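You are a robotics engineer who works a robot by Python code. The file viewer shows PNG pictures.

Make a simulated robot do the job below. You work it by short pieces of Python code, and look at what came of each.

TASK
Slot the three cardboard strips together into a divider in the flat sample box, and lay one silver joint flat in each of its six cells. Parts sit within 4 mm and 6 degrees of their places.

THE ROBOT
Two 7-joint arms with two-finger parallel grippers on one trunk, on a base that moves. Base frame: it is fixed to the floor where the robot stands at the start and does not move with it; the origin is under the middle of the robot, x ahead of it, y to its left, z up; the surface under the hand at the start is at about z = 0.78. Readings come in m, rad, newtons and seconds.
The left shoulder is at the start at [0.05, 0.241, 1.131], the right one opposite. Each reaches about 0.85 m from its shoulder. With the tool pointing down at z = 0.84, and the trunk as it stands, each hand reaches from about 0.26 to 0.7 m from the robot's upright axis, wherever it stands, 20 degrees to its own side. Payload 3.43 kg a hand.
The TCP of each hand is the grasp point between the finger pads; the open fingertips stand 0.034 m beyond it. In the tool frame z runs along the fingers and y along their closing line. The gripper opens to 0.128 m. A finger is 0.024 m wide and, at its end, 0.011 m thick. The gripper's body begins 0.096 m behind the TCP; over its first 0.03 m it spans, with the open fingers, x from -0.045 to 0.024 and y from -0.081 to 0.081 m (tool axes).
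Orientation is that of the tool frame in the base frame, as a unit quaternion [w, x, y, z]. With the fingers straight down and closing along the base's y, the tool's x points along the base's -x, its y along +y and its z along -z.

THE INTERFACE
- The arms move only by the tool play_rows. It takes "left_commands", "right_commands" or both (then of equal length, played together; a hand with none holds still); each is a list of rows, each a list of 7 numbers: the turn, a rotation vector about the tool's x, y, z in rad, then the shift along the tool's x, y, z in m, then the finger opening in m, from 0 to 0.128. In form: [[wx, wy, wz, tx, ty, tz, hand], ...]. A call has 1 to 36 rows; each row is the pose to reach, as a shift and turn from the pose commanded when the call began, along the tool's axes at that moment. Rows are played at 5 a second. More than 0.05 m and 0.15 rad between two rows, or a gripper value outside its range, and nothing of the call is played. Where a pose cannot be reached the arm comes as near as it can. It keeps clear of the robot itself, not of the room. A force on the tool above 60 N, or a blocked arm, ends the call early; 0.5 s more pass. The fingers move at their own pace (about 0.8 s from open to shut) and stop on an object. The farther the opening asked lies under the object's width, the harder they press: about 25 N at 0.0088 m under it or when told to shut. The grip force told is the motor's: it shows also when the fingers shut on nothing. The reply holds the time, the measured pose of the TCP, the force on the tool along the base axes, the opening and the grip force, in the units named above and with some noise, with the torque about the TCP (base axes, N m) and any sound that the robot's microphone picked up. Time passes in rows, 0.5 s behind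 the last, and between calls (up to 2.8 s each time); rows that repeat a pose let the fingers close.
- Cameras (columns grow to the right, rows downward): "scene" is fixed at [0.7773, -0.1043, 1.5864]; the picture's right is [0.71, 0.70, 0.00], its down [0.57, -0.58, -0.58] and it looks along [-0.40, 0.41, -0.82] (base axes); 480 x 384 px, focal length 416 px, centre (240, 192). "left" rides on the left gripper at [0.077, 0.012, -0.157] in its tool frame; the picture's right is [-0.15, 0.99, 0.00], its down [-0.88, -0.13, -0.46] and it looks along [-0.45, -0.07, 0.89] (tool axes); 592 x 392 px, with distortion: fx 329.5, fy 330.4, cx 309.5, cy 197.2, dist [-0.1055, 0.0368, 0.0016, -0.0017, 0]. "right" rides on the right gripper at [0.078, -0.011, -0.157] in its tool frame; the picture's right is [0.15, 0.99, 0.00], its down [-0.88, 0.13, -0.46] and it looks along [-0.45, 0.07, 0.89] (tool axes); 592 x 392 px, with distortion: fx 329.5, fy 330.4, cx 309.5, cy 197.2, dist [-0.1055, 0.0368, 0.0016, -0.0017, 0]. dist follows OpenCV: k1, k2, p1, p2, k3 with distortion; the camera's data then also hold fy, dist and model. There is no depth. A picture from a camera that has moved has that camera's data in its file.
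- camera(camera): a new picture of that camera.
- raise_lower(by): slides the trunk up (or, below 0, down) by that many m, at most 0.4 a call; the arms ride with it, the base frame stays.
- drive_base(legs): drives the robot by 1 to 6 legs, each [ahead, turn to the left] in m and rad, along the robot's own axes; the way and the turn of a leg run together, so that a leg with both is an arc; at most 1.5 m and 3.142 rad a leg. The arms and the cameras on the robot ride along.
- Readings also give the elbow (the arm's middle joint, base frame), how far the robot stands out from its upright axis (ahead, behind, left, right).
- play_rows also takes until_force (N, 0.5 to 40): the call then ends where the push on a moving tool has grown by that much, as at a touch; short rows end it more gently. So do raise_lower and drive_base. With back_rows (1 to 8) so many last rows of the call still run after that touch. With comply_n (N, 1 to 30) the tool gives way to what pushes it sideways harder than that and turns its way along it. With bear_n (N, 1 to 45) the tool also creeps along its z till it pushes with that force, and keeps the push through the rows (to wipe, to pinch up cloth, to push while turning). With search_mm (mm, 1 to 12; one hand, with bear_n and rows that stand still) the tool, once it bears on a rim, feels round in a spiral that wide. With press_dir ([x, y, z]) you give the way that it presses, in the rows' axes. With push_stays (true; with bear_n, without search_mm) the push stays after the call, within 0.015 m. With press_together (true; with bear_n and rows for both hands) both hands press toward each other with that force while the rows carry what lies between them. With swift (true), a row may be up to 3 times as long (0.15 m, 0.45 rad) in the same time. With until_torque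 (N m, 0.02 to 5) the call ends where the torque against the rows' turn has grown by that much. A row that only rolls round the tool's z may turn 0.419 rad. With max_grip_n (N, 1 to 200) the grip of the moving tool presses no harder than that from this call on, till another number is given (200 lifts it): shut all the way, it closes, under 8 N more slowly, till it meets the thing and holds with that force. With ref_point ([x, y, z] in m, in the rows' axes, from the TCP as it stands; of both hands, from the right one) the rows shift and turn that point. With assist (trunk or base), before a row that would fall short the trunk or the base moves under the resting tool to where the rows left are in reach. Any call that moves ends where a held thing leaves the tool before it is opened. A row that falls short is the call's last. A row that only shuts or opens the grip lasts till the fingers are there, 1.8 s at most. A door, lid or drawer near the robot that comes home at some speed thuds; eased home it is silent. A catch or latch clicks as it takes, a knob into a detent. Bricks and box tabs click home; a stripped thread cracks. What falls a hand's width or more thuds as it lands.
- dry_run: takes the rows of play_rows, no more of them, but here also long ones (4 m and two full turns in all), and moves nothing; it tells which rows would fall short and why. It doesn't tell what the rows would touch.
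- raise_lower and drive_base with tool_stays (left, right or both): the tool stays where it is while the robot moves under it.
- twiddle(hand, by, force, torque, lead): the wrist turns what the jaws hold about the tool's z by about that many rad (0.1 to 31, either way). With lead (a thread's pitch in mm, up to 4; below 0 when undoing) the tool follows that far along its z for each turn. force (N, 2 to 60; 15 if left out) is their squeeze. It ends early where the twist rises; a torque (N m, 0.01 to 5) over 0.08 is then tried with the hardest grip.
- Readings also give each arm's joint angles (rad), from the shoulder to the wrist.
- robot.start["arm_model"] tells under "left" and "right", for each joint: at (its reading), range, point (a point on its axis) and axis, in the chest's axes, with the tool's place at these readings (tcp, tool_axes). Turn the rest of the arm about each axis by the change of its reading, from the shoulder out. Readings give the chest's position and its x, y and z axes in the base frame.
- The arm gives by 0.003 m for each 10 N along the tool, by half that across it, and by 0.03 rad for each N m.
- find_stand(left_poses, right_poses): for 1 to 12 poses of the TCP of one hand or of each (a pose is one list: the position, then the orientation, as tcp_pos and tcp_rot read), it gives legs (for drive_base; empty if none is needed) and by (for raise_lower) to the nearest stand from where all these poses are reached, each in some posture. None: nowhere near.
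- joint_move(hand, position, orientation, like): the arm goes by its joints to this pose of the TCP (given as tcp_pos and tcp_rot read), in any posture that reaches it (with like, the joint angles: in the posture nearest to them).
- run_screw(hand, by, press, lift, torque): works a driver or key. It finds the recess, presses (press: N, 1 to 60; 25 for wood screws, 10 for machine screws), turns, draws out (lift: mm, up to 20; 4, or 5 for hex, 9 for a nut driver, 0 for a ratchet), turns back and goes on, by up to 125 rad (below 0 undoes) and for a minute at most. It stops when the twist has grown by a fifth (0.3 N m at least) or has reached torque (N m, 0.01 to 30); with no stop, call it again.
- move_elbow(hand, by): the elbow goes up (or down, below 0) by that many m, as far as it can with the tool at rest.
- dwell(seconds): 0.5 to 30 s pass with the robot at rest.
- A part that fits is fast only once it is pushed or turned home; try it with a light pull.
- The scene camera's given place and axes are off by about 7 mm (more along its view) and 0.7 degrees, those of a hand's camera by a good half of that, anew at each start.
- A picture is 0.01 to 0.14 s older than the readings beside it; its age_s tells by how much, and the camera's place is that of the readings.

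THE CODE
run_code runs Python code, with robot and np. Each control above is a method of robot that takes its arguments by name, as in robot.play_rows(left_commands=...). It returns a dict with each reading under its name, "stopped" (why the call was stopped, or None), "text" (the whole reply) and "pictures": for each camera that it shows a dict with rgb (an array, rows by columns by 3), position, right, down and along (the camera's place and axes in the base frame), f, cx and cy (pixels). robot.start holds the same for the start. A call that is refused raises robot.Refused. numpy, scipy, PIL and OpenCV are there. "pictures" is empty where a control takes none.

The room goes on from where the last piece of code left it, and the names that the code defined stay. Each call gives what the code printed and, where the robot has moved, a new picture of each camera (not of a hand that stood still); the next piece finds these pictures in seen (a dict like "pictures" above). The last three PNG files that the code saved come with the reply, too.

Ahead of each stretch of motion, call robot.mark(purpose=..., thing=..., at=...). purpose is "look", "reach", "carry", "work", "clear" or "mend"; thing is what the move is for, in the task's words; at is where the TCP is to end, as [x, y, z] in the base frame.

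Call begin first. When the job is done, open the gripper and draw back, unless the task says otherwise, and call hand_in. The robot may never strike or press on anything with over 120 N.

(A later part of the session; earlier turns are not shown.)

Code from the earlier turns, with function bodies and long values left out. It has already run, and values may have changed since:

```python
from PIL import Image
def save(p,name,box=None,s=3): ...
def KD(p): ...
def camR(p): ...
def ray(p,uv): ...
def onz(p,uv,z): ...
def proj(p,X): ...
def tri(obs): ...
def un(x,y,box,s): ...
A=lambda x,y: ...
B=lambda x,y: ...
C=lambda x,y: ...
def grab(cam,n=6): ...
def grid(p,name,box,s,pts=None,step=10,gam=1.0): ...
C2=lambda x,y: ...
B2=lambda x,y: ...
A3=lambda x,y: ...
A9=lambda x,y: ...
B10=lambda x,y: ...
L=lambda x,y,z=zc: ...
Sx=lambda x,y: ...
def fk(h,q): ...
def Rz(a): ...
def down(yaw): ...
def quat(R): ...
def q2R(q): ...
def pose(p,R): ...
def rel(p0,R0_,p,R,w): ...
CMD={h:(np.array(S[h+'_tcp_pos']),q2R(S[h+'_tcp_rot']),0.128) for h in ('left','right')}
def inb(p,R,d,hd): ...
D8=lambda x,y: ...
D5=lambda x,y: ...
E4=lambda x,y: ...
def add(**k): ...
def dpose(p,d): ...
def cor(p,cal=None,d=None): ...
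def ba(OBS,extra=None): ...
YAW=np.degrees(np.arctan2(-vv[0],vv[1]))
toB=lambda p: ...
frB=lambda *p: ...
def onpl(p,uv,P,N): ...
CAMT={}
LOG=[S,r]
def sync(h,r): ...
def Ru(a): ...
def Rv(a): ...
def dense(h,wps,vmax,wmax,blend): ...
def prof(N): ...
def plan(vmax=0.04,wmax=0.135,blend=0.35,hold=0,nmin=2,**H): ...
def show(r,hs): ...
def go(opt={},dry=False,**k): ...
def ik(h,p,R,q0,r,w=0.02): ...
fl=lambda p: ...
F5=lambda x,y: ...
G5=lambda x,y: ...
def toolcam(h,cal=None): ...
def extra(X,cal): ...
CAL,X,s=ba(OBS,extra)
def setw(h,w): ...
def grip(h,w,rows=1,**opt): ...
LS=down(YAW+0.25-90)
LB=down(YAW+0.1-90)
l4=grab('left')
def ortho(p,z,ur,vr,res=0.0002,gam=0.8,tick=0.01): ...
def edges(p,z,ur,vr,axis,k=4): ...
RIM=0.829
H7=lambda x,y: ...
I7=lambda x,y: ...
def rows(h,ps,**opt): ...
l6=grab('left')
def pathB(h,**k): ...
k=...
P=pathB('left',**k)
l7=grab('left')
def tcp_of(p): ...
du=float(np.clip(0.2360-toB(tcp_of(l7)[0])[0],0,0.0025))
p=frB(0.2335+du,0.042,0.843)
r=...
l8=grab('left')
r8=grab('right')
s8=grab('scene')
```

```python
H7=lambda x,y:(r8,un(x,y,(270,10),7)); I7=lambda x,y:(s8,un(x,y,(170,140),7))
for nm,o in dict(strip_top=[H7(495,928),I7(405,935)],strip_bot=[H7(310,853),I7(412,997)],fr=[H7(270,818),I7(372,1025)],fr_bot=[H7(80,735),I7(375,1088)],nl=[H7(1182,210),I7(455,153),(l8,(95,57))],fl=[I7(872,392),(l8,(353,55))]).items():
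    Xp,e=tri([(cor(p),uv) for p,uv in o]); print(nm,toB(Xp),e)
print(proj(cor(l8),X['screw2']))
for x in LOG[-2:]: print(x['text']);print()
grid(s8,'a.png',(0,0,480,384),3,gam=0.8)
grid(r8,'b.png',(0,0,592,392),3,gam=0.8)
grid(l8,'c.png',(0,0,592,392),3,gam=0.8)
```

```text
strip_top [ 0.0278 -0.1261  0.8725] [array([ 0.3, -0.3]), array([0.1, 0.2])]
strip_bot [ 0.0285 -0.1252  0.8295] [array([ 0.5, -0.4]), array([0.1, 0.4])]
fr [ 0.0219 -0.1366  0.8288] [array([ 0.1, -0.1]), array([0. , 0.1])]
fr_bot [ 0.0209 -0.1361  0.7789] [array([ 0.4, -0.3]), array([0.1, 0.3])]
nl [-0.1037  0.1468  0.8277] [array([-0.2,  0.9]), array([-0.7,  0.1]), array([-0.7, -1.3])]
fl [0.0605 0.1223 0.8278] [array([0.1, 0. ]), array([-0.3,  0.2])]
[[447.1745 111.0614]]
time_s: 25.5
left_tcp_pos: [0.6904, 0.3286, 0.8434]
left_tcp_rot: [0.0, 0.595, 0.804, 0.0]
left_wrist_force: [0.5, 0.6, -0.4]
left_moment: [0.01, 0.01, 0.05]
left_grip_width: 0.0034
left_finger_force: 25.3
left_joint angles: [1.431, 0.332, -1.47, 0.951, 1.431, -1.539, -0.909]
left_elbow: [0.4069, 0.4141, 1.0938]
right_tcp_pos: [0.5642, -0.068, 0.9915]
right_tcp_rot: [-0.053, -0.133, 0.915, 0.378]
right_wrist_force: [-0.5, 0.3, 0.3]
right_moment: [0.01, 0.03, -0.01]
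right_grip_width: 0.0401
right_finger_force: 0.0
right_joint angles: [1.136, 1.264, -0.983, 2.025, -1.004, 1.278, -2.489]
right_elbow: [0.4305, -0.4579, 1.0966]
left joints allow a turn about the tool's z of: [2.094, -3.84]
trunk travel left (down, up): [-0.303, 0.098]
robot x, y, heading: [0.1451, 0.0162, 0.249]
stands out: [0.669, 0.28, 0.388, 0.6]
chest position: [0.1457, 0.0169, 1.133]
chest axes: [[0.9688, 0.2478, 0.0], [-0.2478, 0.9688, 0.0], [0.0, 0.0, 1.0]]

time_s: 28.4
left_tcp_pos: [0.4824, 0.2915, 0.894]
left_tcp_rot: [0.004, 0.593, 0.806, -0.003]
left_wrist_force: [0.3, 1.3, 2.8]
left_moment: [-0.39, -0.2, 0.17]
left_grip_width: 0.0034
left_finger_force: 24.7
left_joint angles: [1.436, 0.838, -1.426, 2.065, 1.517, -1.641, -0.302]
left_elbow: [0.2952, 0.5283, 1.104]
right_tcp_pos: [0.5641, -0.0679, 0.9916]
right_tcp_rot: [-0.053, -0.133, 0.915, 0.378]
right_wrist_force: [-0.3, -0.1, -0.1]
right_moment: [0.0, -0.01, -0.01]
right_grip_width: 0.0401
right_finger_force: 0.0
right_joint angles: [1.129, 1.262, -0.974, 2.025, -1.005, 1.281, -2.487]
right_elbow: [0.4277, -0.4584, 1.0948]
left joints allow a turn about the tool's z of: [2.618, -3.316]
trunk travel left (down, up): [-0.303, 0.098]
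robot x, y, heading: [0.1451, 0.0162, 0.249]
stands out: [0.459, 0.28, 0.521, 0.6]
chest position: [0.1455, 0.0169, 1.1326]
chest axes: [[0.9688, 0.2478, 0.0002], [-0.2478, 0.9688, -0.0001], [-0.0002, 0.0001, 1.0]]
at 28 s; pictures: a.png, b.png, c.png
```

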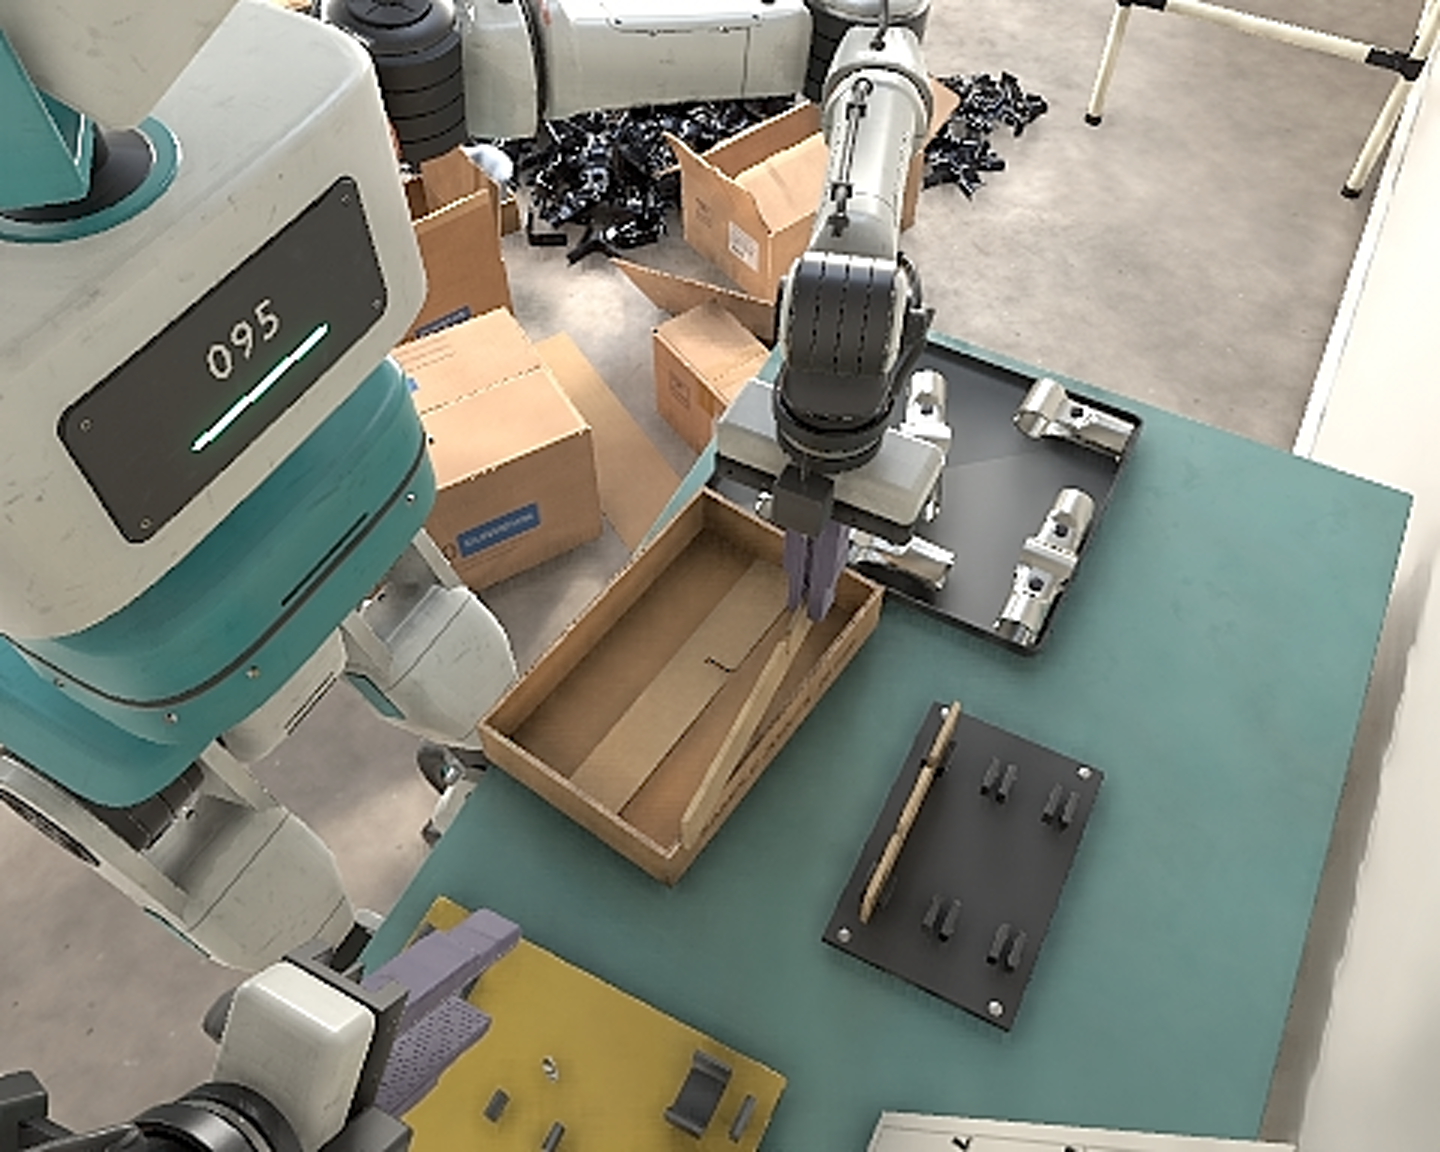

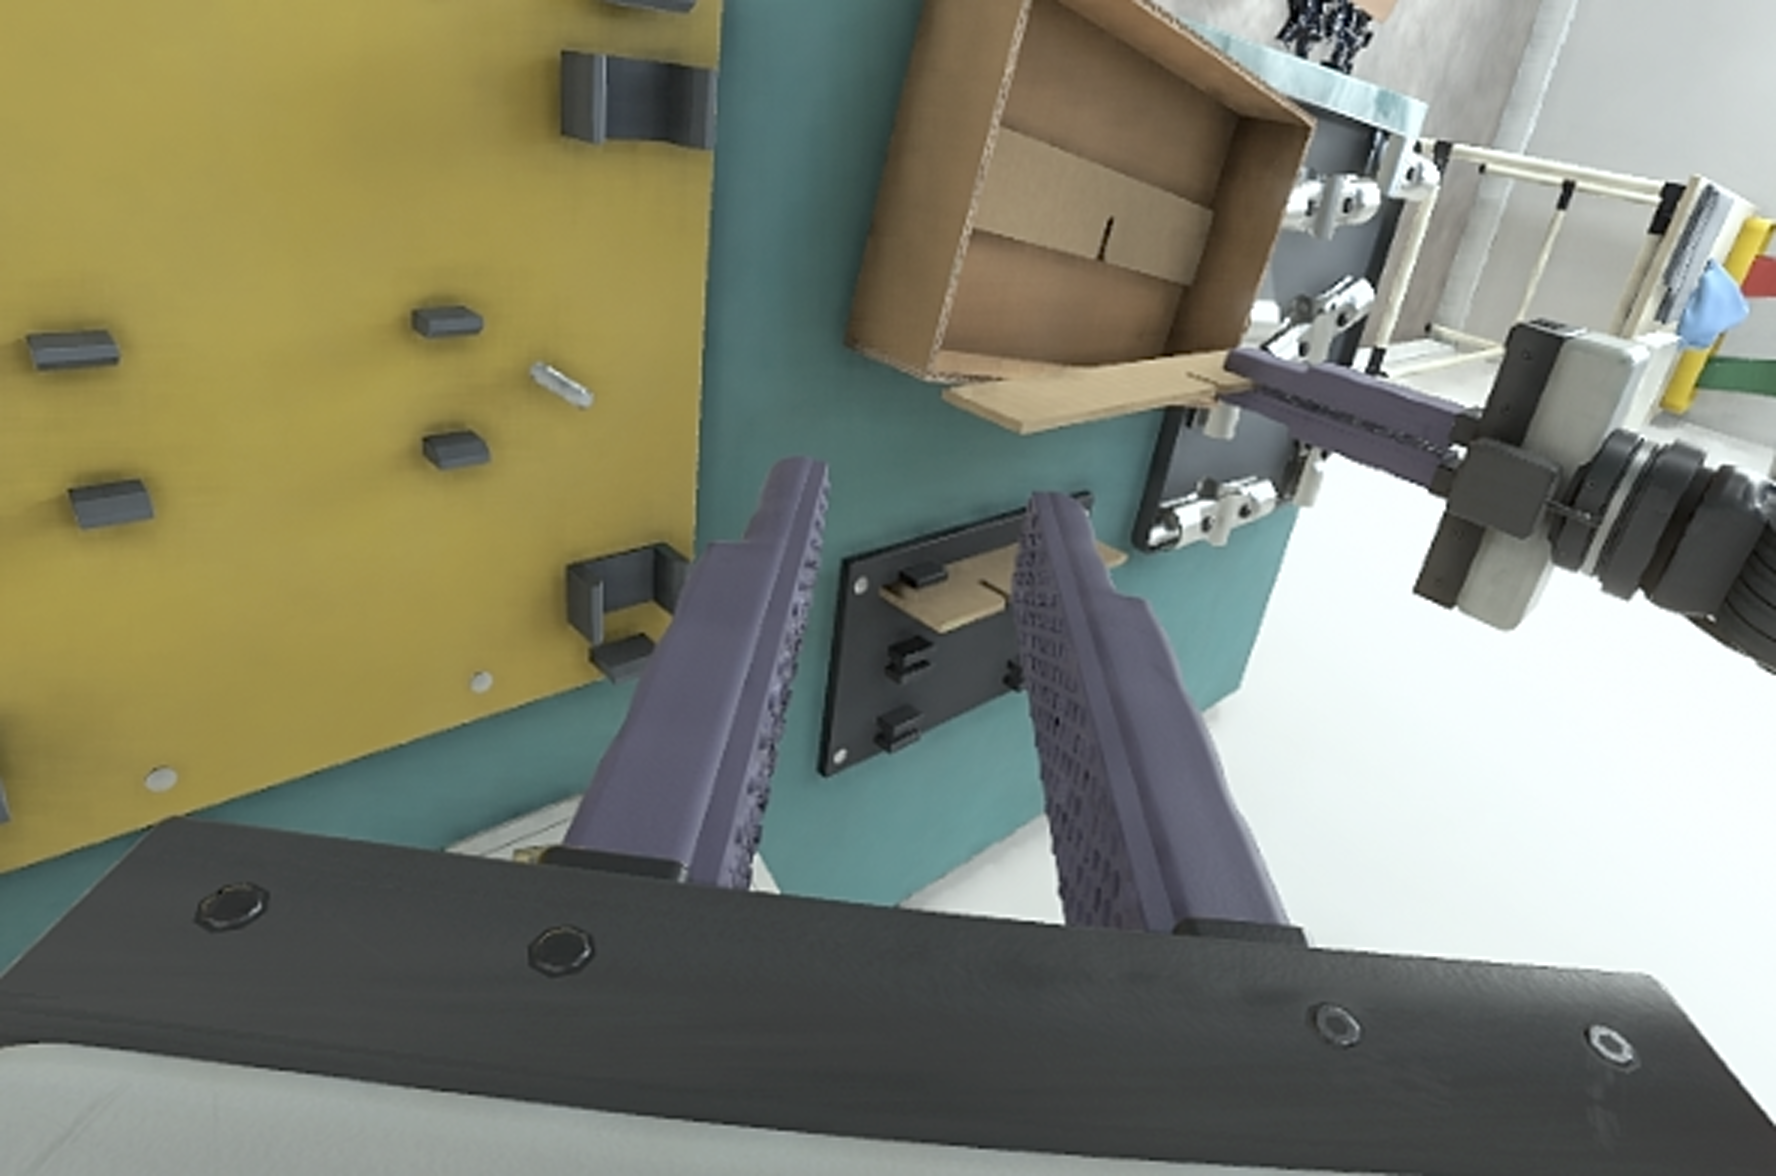

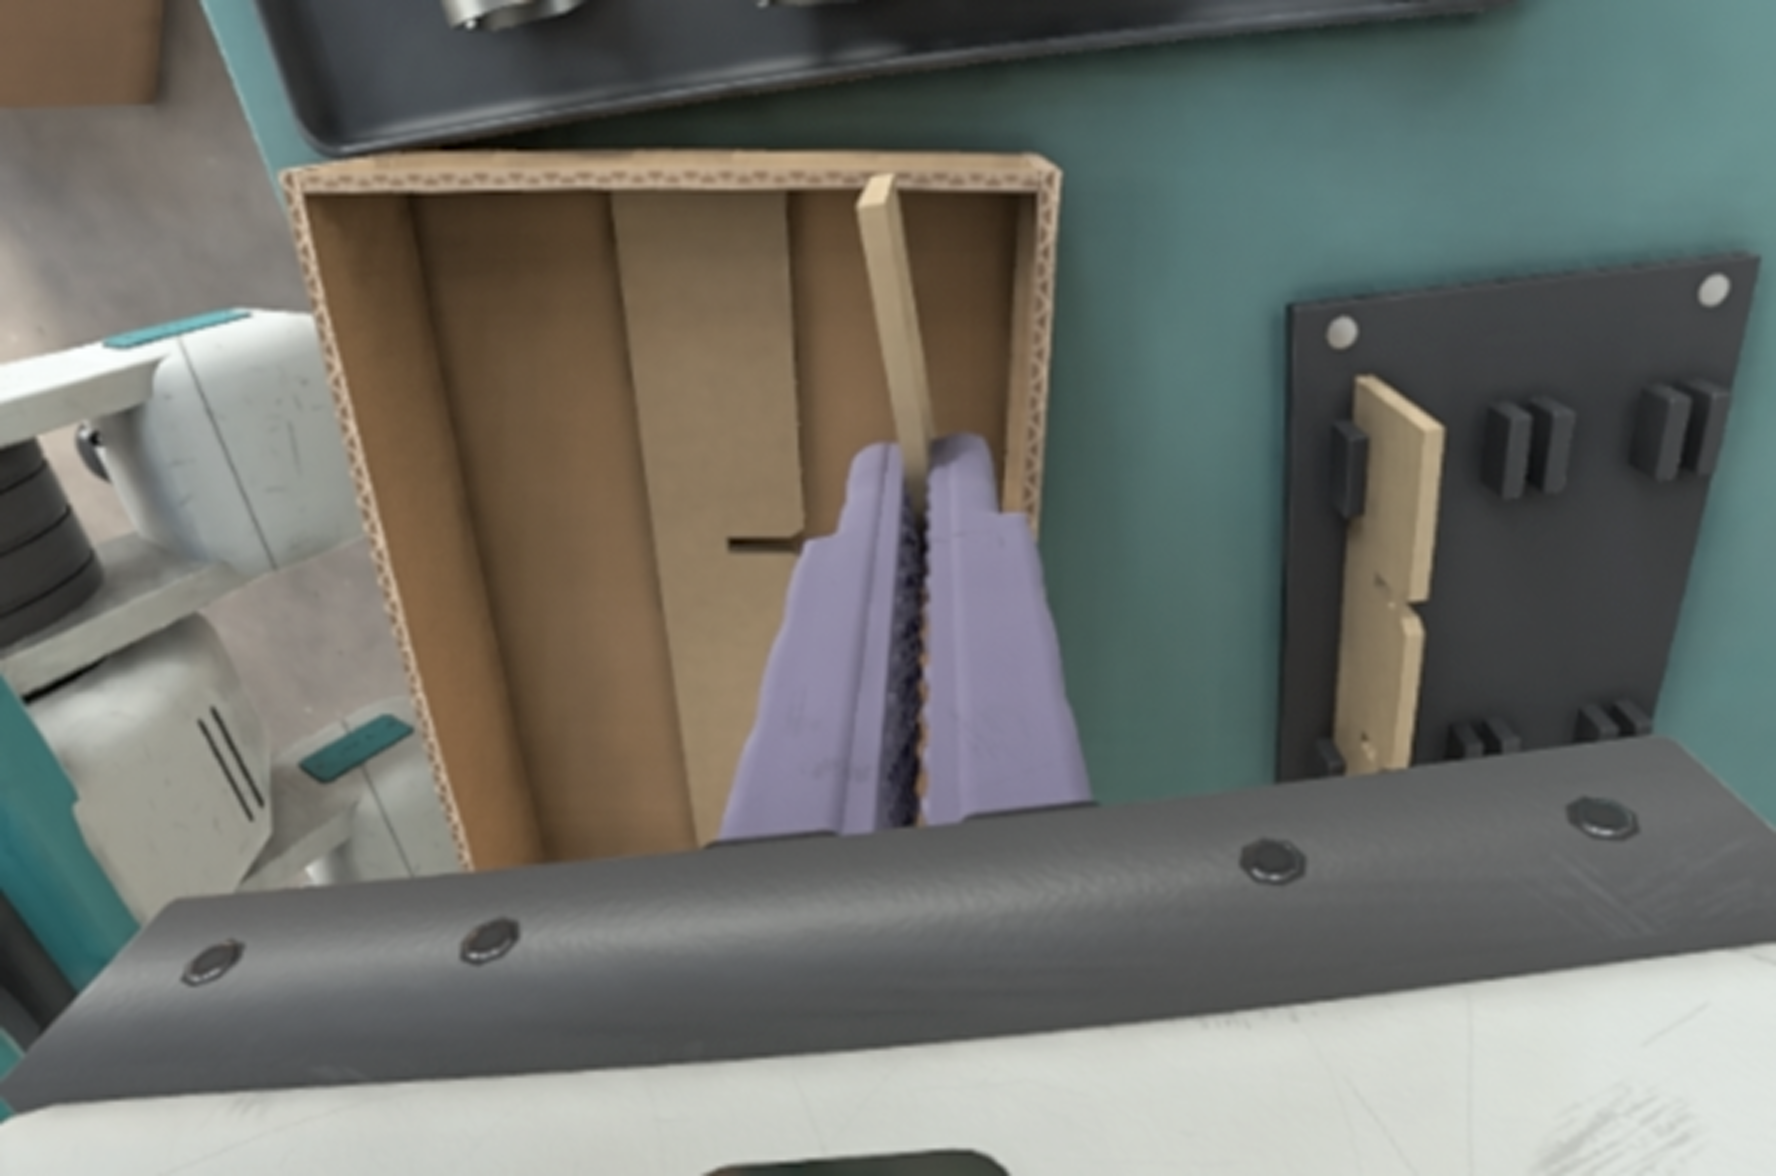

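```python
BX=np.array([-0.0411,0.0051,-8.53])
def inbox(u,v,z,B=None):
    B=BX if B is None else B
    return frB(*(np.array([B[0],B[1],0])+Rz(B[2])@np.array([u,v,z])))
robot.mark(purpose='mend',thing='flat sample box',at=fl(inbox(0.02,-0.1287,0.842)))
r=go(left=[(frB(0.0277,0.065,0.95),LB,0),(frB(0.14,0.20,0.95),LB,0)],right=[(inbox(0.02,-0.1287,0.95),down(YAW+BX[2]),0.03),(inbox(0.02,-0.1287,0.885),down(YAW+BX[2]),0.03)],vmax=0.025,blend=0.5)
r9=grab('right'); l9=grab('left')
Image.fromarray(ortho(r9,RIM,(-0.16,0.1),(-0.18,0.1),0.0003)).save('a.png')
print(toB(inbox(0.02,-0.1287,0.842)),toB(tcp_of(r9)[0]))
```

```text
t 31.3 stopped None ["left joints allow a turn about the tool's z of: [2.094, -3.84]", "right joints allow a turn about the tool's z of: [4.363, -1.571]"]
left B [0.1398 0.1995 0.9497] cmd [0.14 0.2  0.95] rot err(B,deg) [ 0.16 -0.02  0.16] F [-0.6 -0.5 -0.4] M [ 0.01 -0.   -0.04] w 0.0036 25.3 q [1.546, 0.927, -1.368, 1.559, 1.55, -1.754, -0.899] chest [0.1469, 0.0176, 1.1327]
right B [-0.04   -0.1276  0.8847] cmd [-0.0404 -0.1251  0.885 ] rot err(B,deg) [-0.14 -0.09 -0.17] F [ 0.  -0.6 -0.3] M [-0.01 -0.01  0.02] w 0.032 0.1 q [1.463, 0.298, -1.503, 1.991, -1.653, 1.648, -1.342] chest [0.1469, 0.0176, 1.1327]
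[-0.0404 -0.1251  0.842 ] [-0.038  -0.1282  0.8861]
at 31 s; pictures: scene, right, left, a.png
```

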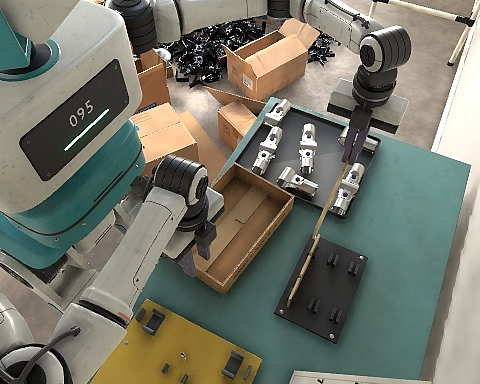

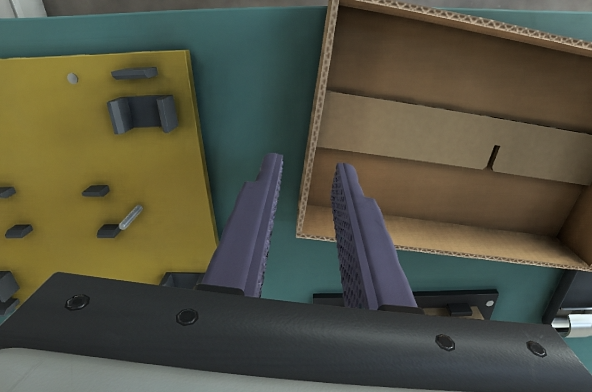

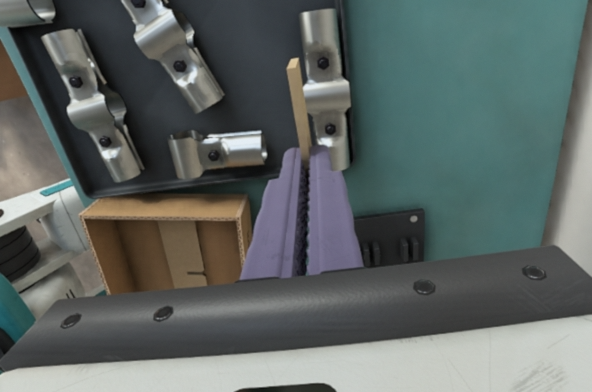

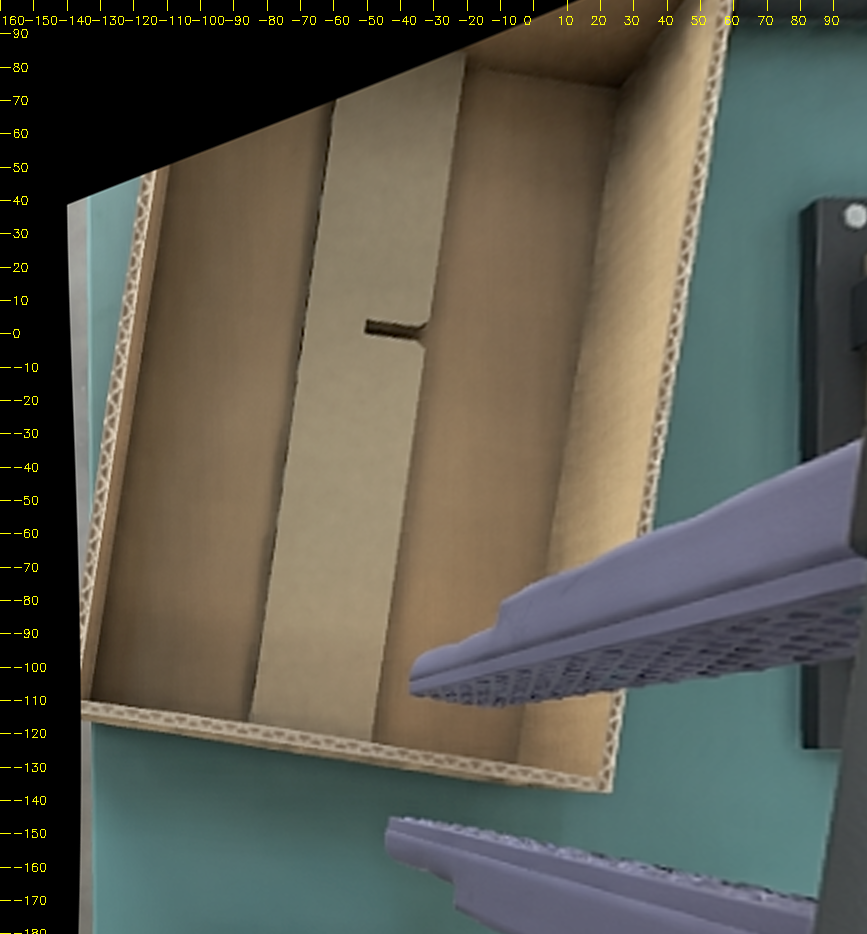

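```python
def fix(h,d):
    CMD[h]=(CMD[h][0]+Rz(YAW)@np.array(d),CMD[h][1],CMD[h][2])
fix('right',[0.001,-0.0026,0.0007])
Rb=down(YAW+BX[2])
r=go(right=[(inbox(0.02,-0.129,0.841),Rb,0.018)],vmax=0.012)
r=grip('right',0.0)
assert 0.002<r['right_grip_width']<0.006
BX=np.array([0.001,-0.003,0.0])
robot.mark(purpose='mend',thing='flat sample box',at=fl(inbox(0.02,-0.129,0.841)))
r=go(right=[(inbox(0.02,-0.129,0.8415),down(YAW),0.0)],vmax=0.008)
r10=grab('right'); s10=grab('scene'); l10=grab('left')
Image.fromarray(ortho(r10,RIM,(-0.1,0.1),(-0.15,0.15),0.0003)).save('a.png')
Image.fromarray(ortho(r10,0.7875,(-0.1,0.1),(-0.15,0.15),0.0003)).save('b.png')
Image.fromarray(ortho(l10,RIM,(-0.1,0.1),(0.0,0.15),0.0003)).save('c.png')
```

```text
t 32.9 stopped None ["right joints allow a turn about the tool's z of: [4.363, -1.571]"]
right B [-0.0397 -0.1251  0.8395] cmd [-0.0405 -0.1254  0.841 ] rot err(B,deg) [-0.05 -0.22 -0.4 ] F [-0.4  0.3  0.1] M [-0.01 -0.01 -0.03] w 0.0181 0.2 q [1.391, 0.291, -1.583, 1.972, -1.758, 1.583, -1.347] chest [0.147, 0.0176, 1.1327]
t 33.7 stopped None ['left_mean force: [-0.02, -0.02, -0.38]', 'right_mean force: [-0.07, -0.32, -0.01]', "right joints allow a turn about the tool's z of: [4.363, -1.571]"]
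right B [-0.0397 -0.1253  0.8394] cmd [-0.0405 -0.1254  0.841 ] rot err(B,deg) [-0.05 -0.22 -0.29] F [ 0.6 -0.4  0.6] M [0.01 0.01 0.02] w 0.0038 25.1 q [1.391, 0.293, -1.583, 1.974, -1.758, 1.583, -1.347] chest [0.147, 0.0175, 1.1327]
t 36.0 stopped None ["right joints allow a turn about the tool's z of: [4.887, -1.222]"]
right B [ 0.0208 -0.1316  0.8411] cmd [ 0.021  -0.132   0.8415] rot err(B,deg) [-0.1   0.13 -0.4 ] F [-0.3 -0.1  0.1] M [ 0.02 -0.03  0.04] w 0.0038 24.6 q [1.415, 0.293, -1.571, 1.768, -1.726, 1.557, -1.702] chest [0.147, 0.0176, 1.1327]
at 36 s; pictures: scene, right, a.png, b.png, c.png
```

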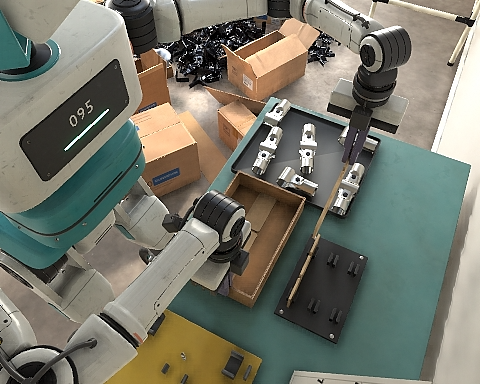

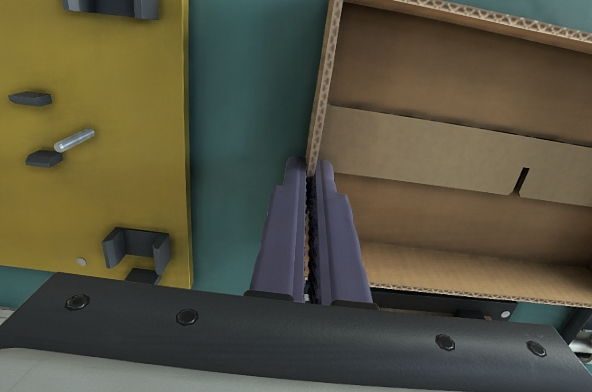

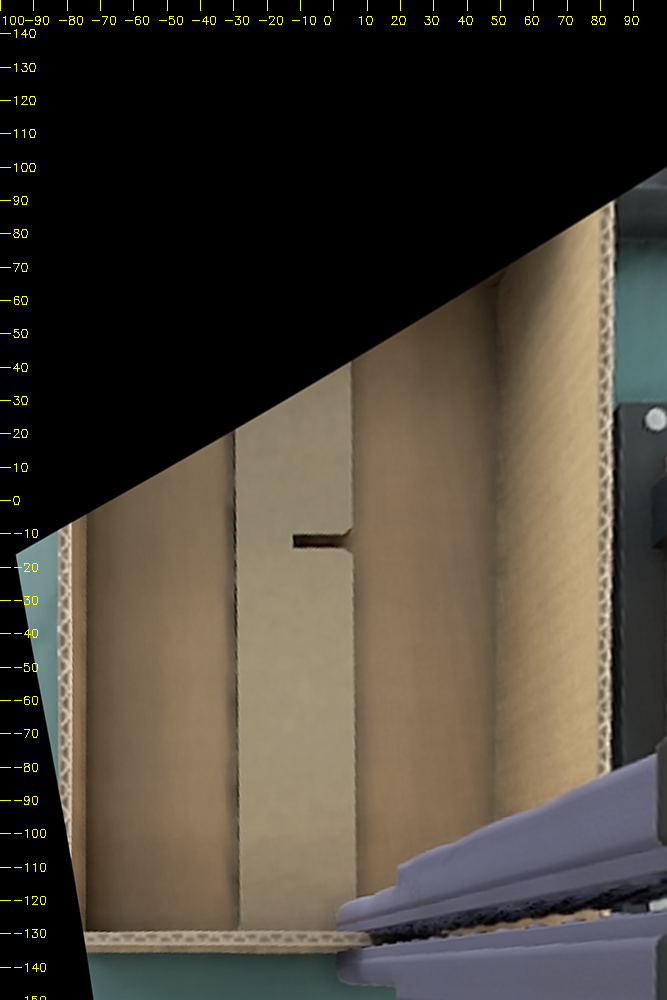

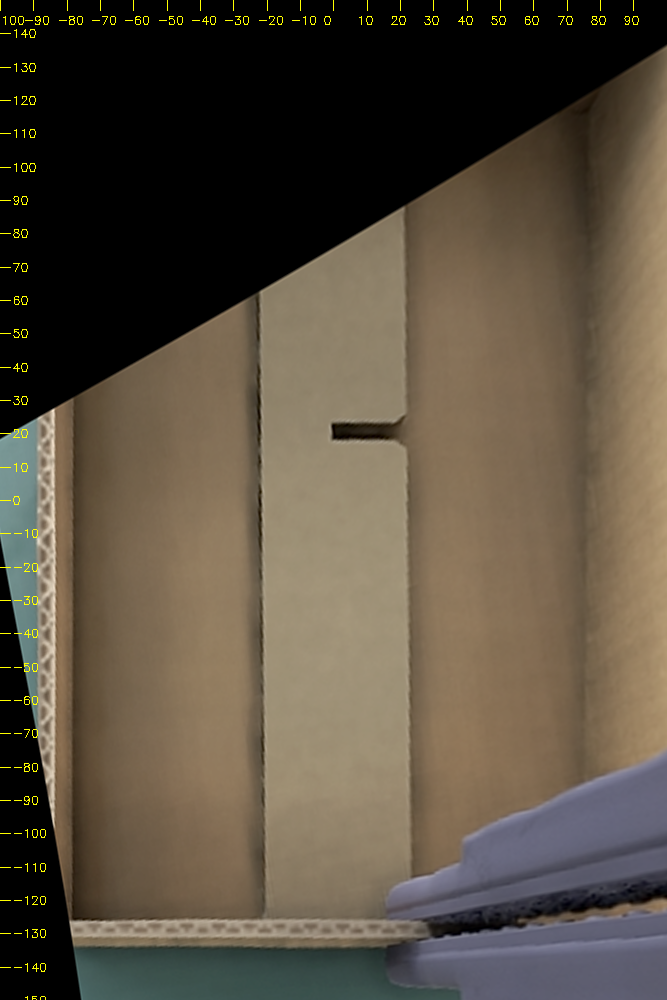

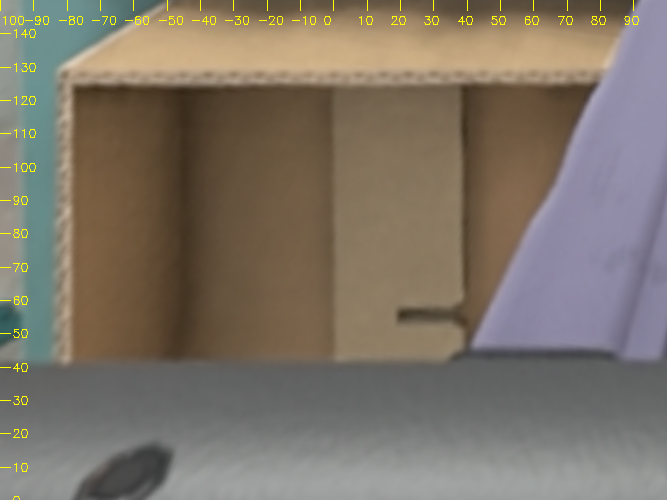

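```python
CMD['right']=(CMD['right'][0],Rz(-0.33)@CMD['right'][1],0.0); fix('right',[0,0,-0.0008])
robot.mark(purpose='mend',thing='first long cardboard strip',at=fl(frB(0.0002,-0.006,0.818)))
r=grip('right',0.02)
p,R,_=CMD['right']; RS=down(YAW+0.3-90)
r=go(right=[(p+[0,0,0.06],R,0.02),(frB(0.0002,-0.006,0.90),RS,0.06),(frB(0.0002,-0.006,0.832),RS,0.06)],vmax=0.022,blend=0.5)
r11=grab('right')
Image.fromarray(ortho(r11,0.7875,(-0.1,0.1),(-0.1,0.1),0.0002)).save('a.png')
print(toB(tcp_of(r11)[0]),edges(r11,0.7875,(-.03,.03),(.05,.07),'u'),edges(r11,0.7875,(-.03,.03),(-.01,.01),'u'))
```

```text
t 36.6 stopped None ['left_mean force: [-0.05, 0.15, 0.26]', 'right_mean force: [-0.04, 0.02, -0.16]', "right joints allow a turn about the tool's z of: [4.887, -1.222]"]
right B [ 0.0209 -0.1316  0.8411] cmd [ 0.021  -0.132   0.8407] rot err(B,deg) [-0.11  0.02 -0.07] F [-0.4 -0.3  0.4] M [-0.04 -0.01 -0.01] w 0.0197 0.0 q [1.415, 0.293, -1.573, 1.768, -1.726, 1.557, -1.702] chest [0.147, 0.0176, 1.1327]
t 40.9 stopped None ["right joints allow a turn about the tool's z of: [3.142, -2.967]"]
right B [-0.0002 -0.0054  0.8332] cmd [ 0.0002 -0.006   0.832 ] rot err(B,deg) [-0.34 -0.11  0.29] F [-1.2  0.8  0. ] M [0.   0.   0.03] w 0.0606 0.0 q [1.398, -0.103, -1.595, 1.471, -1.744, 1.553, -0.044] chest [0.147, 0.0176, 1.1327]
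[-0.0006 -0.0073  0.8323] [(-25.2, -1.7), (-23.6, -2.1), (-22.6, 13.3), (21.1, -11.4)] [(-23.1, -2.3), (-22.1, 13.3), (21.7, -12.2), (22.7, 2.0)]
at 41 s; pictures: scene, right, a.png
```

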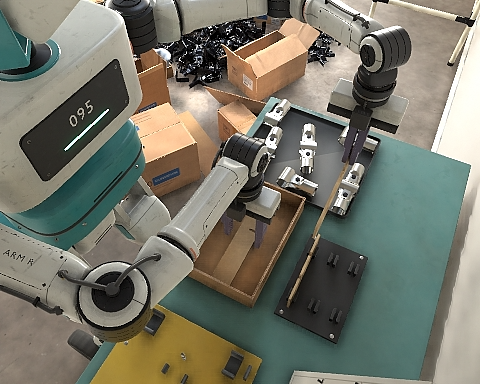

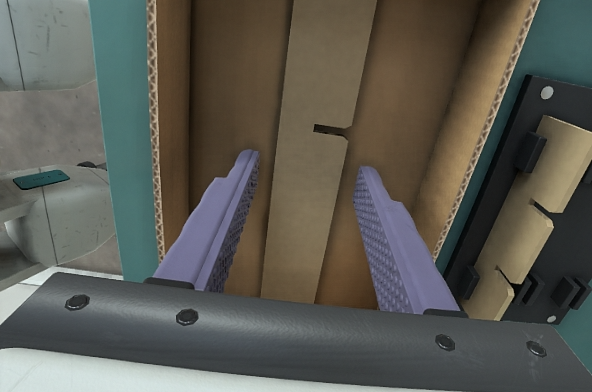

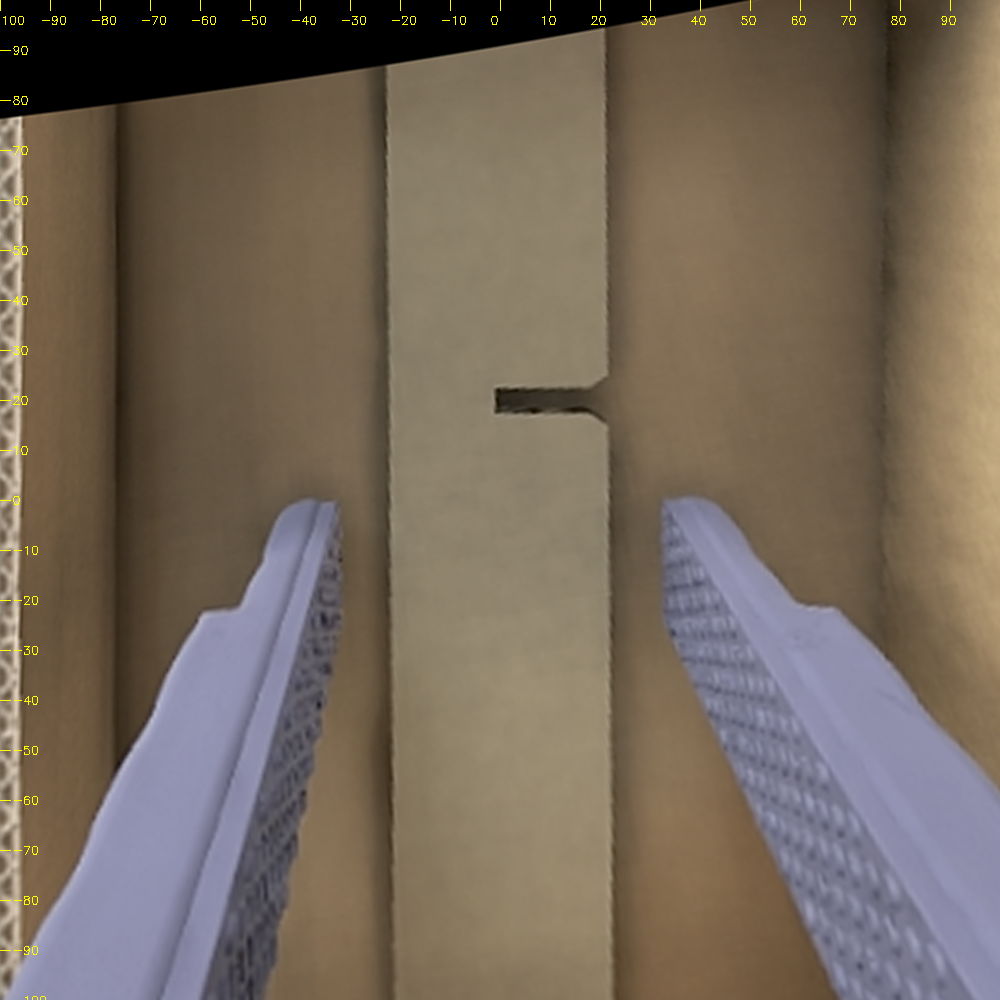

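```python
CMD['right']=(CMD['right'][0],Ru(-0.3)@Rv(-0.1)@Rz(0.25)@RS,0.06); RS=down(YAW+0.45-90)
zz=[.829,.825,.822,.820,.819,.818,.817,.816,.815,.814,.813]
r=rows('right',[(frB(0.0002,-0.006,z),RS,0.054) for z in zz],until_force=3)
zt=toB(r['right_tcp_pos'])[2]
CMD['right']=(frB(0.0002,-0.006,zt),RS,0.054)
r=grip('right',0.0,max_grip_n=14)
assert 0.038<r['right_grip_width']<0.047
r=rows('right',[(frB(0.0002,-0.006,zt+d),RS,0.0) for d in (.001,.003,.007,.012,.017,.022,.027,.032,.037,.042,.047,.052,.057,.06)],until_force=4)
r12=grab('right'); s12=grab('scene'); l12=grab('left')
grid(s12,'a.png',(170,140,380,315),6,gam=0.8)
grid(l12,'b.png',(0,130,330,320),4,gam=0.8)
```

```text
t 43.3 stopped stopped in row 9 (right hand): the force on the tool changed by as much as was asked; the commanded pose now lies on the row's line, as far along as the tool got ["right joints allow a turn about the tool's z of: [3.316, -2.967]", "stopped in row 9 (right hand): the force on the tool changed by as much as was asked; the commanded pose now lies on the row's line, as far along as the tool got"]
right B [-0.0008 -0.0077  0.8193] cmd [ 0.0002 -0.006   0.813 ] rot err(B,deg) [ 0.16 -0.02  0.07] F [-0.8 -0.5  0.4] M [-0.01 -0.01  0.01] w 0.0537 0.0 q [1.375, -0.098, -1.614, 1.466, -1.763, 1.525, -0.051] chest [0.1469, 0.0176, 1.1327]
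t 44.5 stopped None ['left_mean force: [0.11, -0.04, 0.04]', 'right_mean force: [0.06, 0.02, 0.23]', "right joints allow a turn about the tool's z of: [3.316, -2.967]"]
right B [-0.0008 -0.0077  0.8196] cmd [ 0.0002 -0.006   0.8193] rot err(B,deg) [ 0.16 -0.02 -0.19] F [ 0.5 -0.6 -0.3] M [ 0.    0.01 -0.01] w 0.0433 14.4 q [1.375, -0.098, -1.614, 1.466, -1.763, 1.525, -0.045] chest [0.147, 0.0176, 1.1327]
t 47.8 stopped None ["right joints allow a turn about the tool's z of: [3.142, -2.967]"]
right B [-0.0005 -0.0061  0.8775] cmd [ 0.0002 -0.006   0.8793] rot err(B,deg) [ 0.16 -0.02 -0.19] F [ 0.3 -0.2 -0.4] M [-0.02 -0.02  0.01] w 0.0433 14.8 q [1.47, -0.096, -1.525, 1.494, -1.676, 1.616, -0.031] chest [0.147, 0.0176, 1.1327]
at 48 s; pictures: scene, right, a.png, b.png
```

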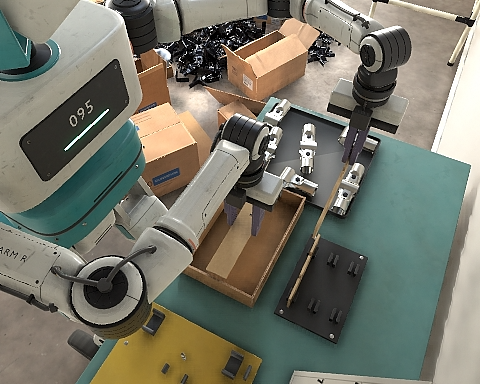

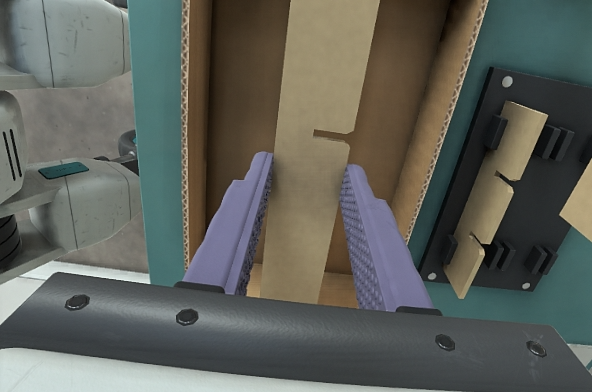

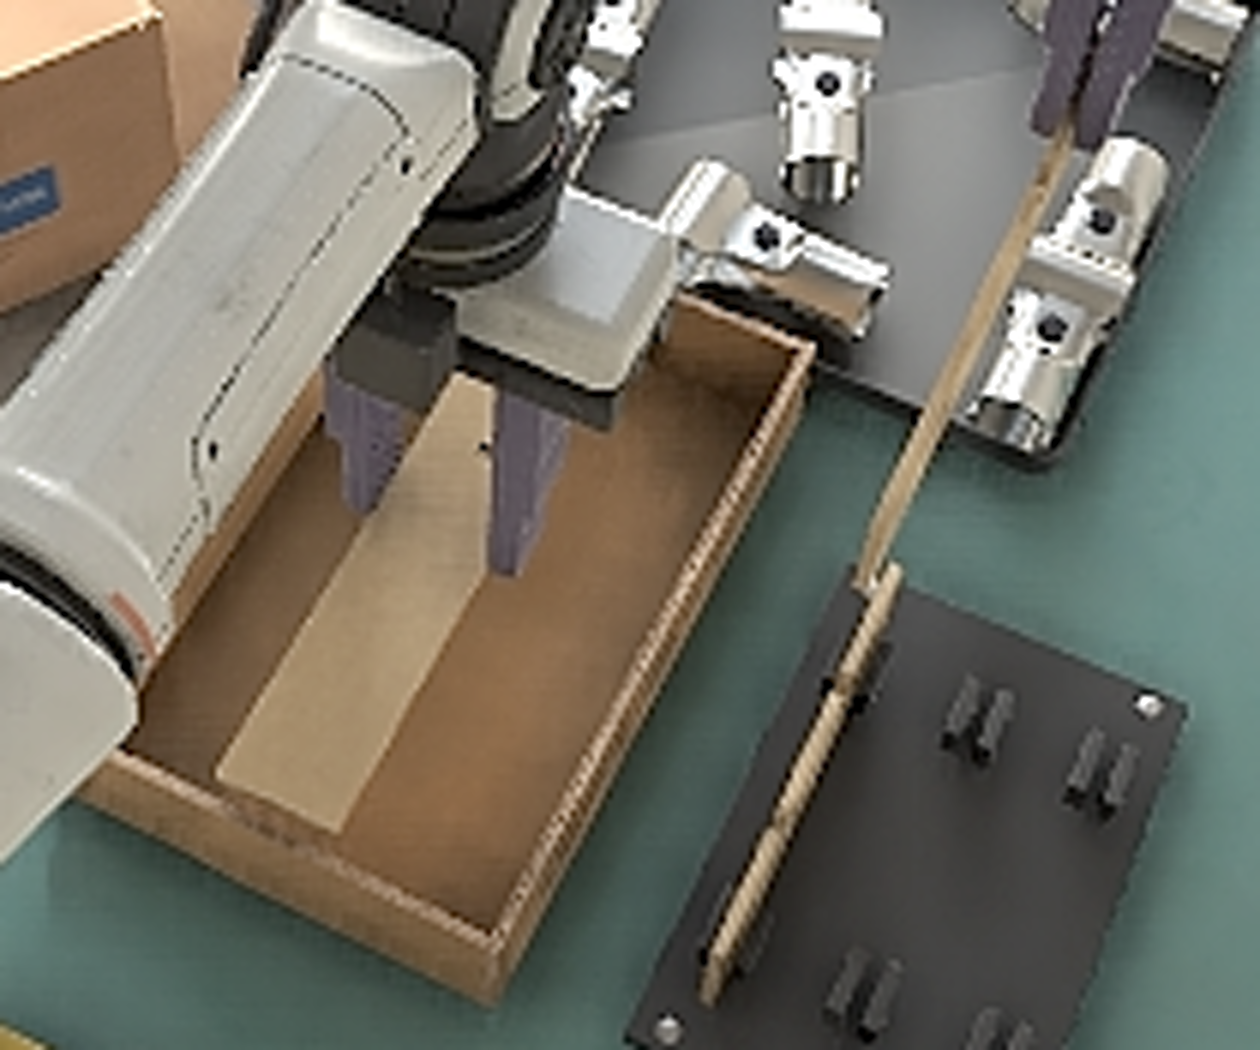

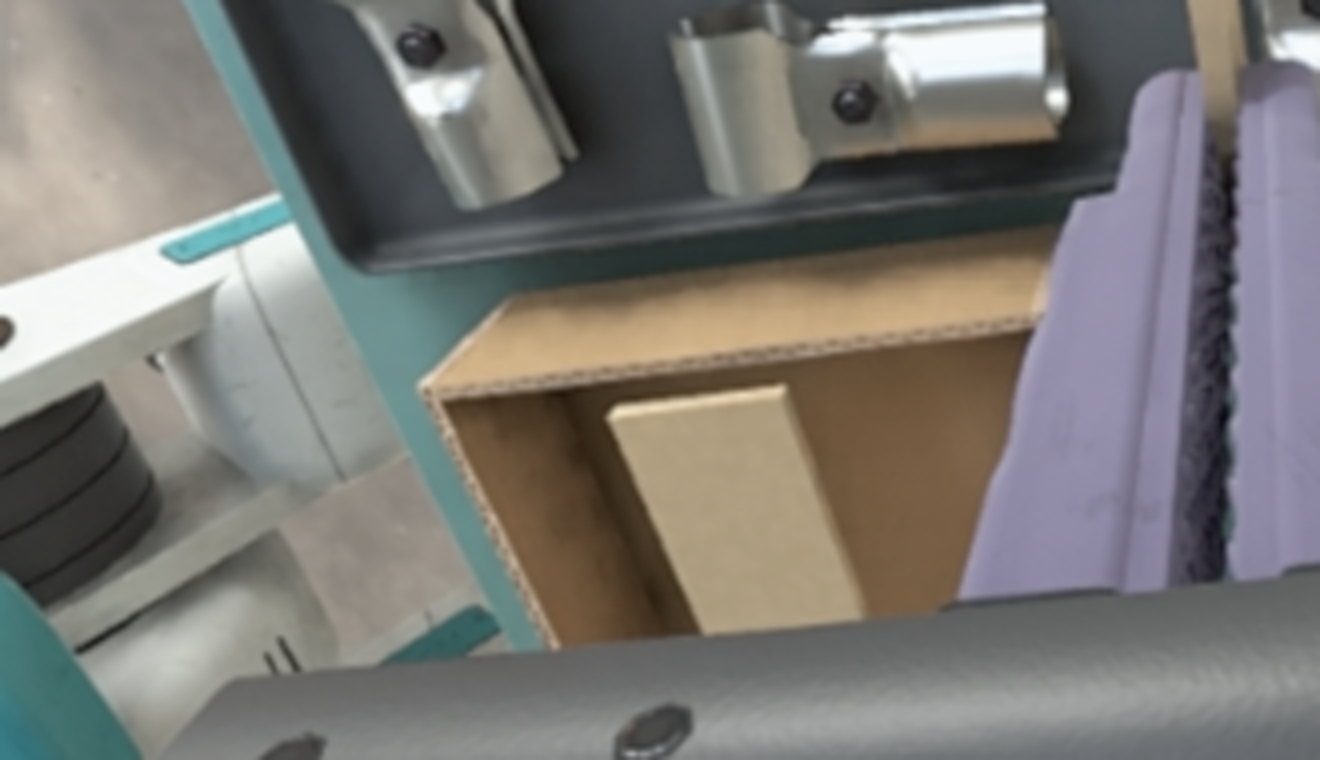

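```python
def intool(p,Xw):
    t,R=tcp_of(p); return R.T@(Xw-t)
print('strip1 ref',intool(l4,frB(-0.025,-0.1268,0.8341)),intool(l4,frB(-0.0247,-0.1272,0.8761)))
print('strip2',intool(l8,frB(0.0285,-0.1252,0.8295)),intool(l8,frB(0.0278,-0.1261,0.8725)))
t,R=tcp_of(l12); print('now',intool(l12,onpl(r12,(559.6,213),t-0.002*R[:,1],R[:,1])))
save(np.concatenate([l4['rgb'][45:85,270:315],l8['rgb'][45:85,270:315],l12['rgb'][45:85,270:315]],1),'a.png',None,12)
grid(r12,'b.png',(540,170,592,260),10)
```

```text
strip1 ref [-0.1907  0.0005  0.0545] [-0.1911  0.0008  0.0125]
strip2 [-0.1898  0.0016  0.0657] [-0.1913  0.001   0.0227]
now [-0.1907 -0.002   0.0675]
at 48 s; pictures: a.png, b.png
```

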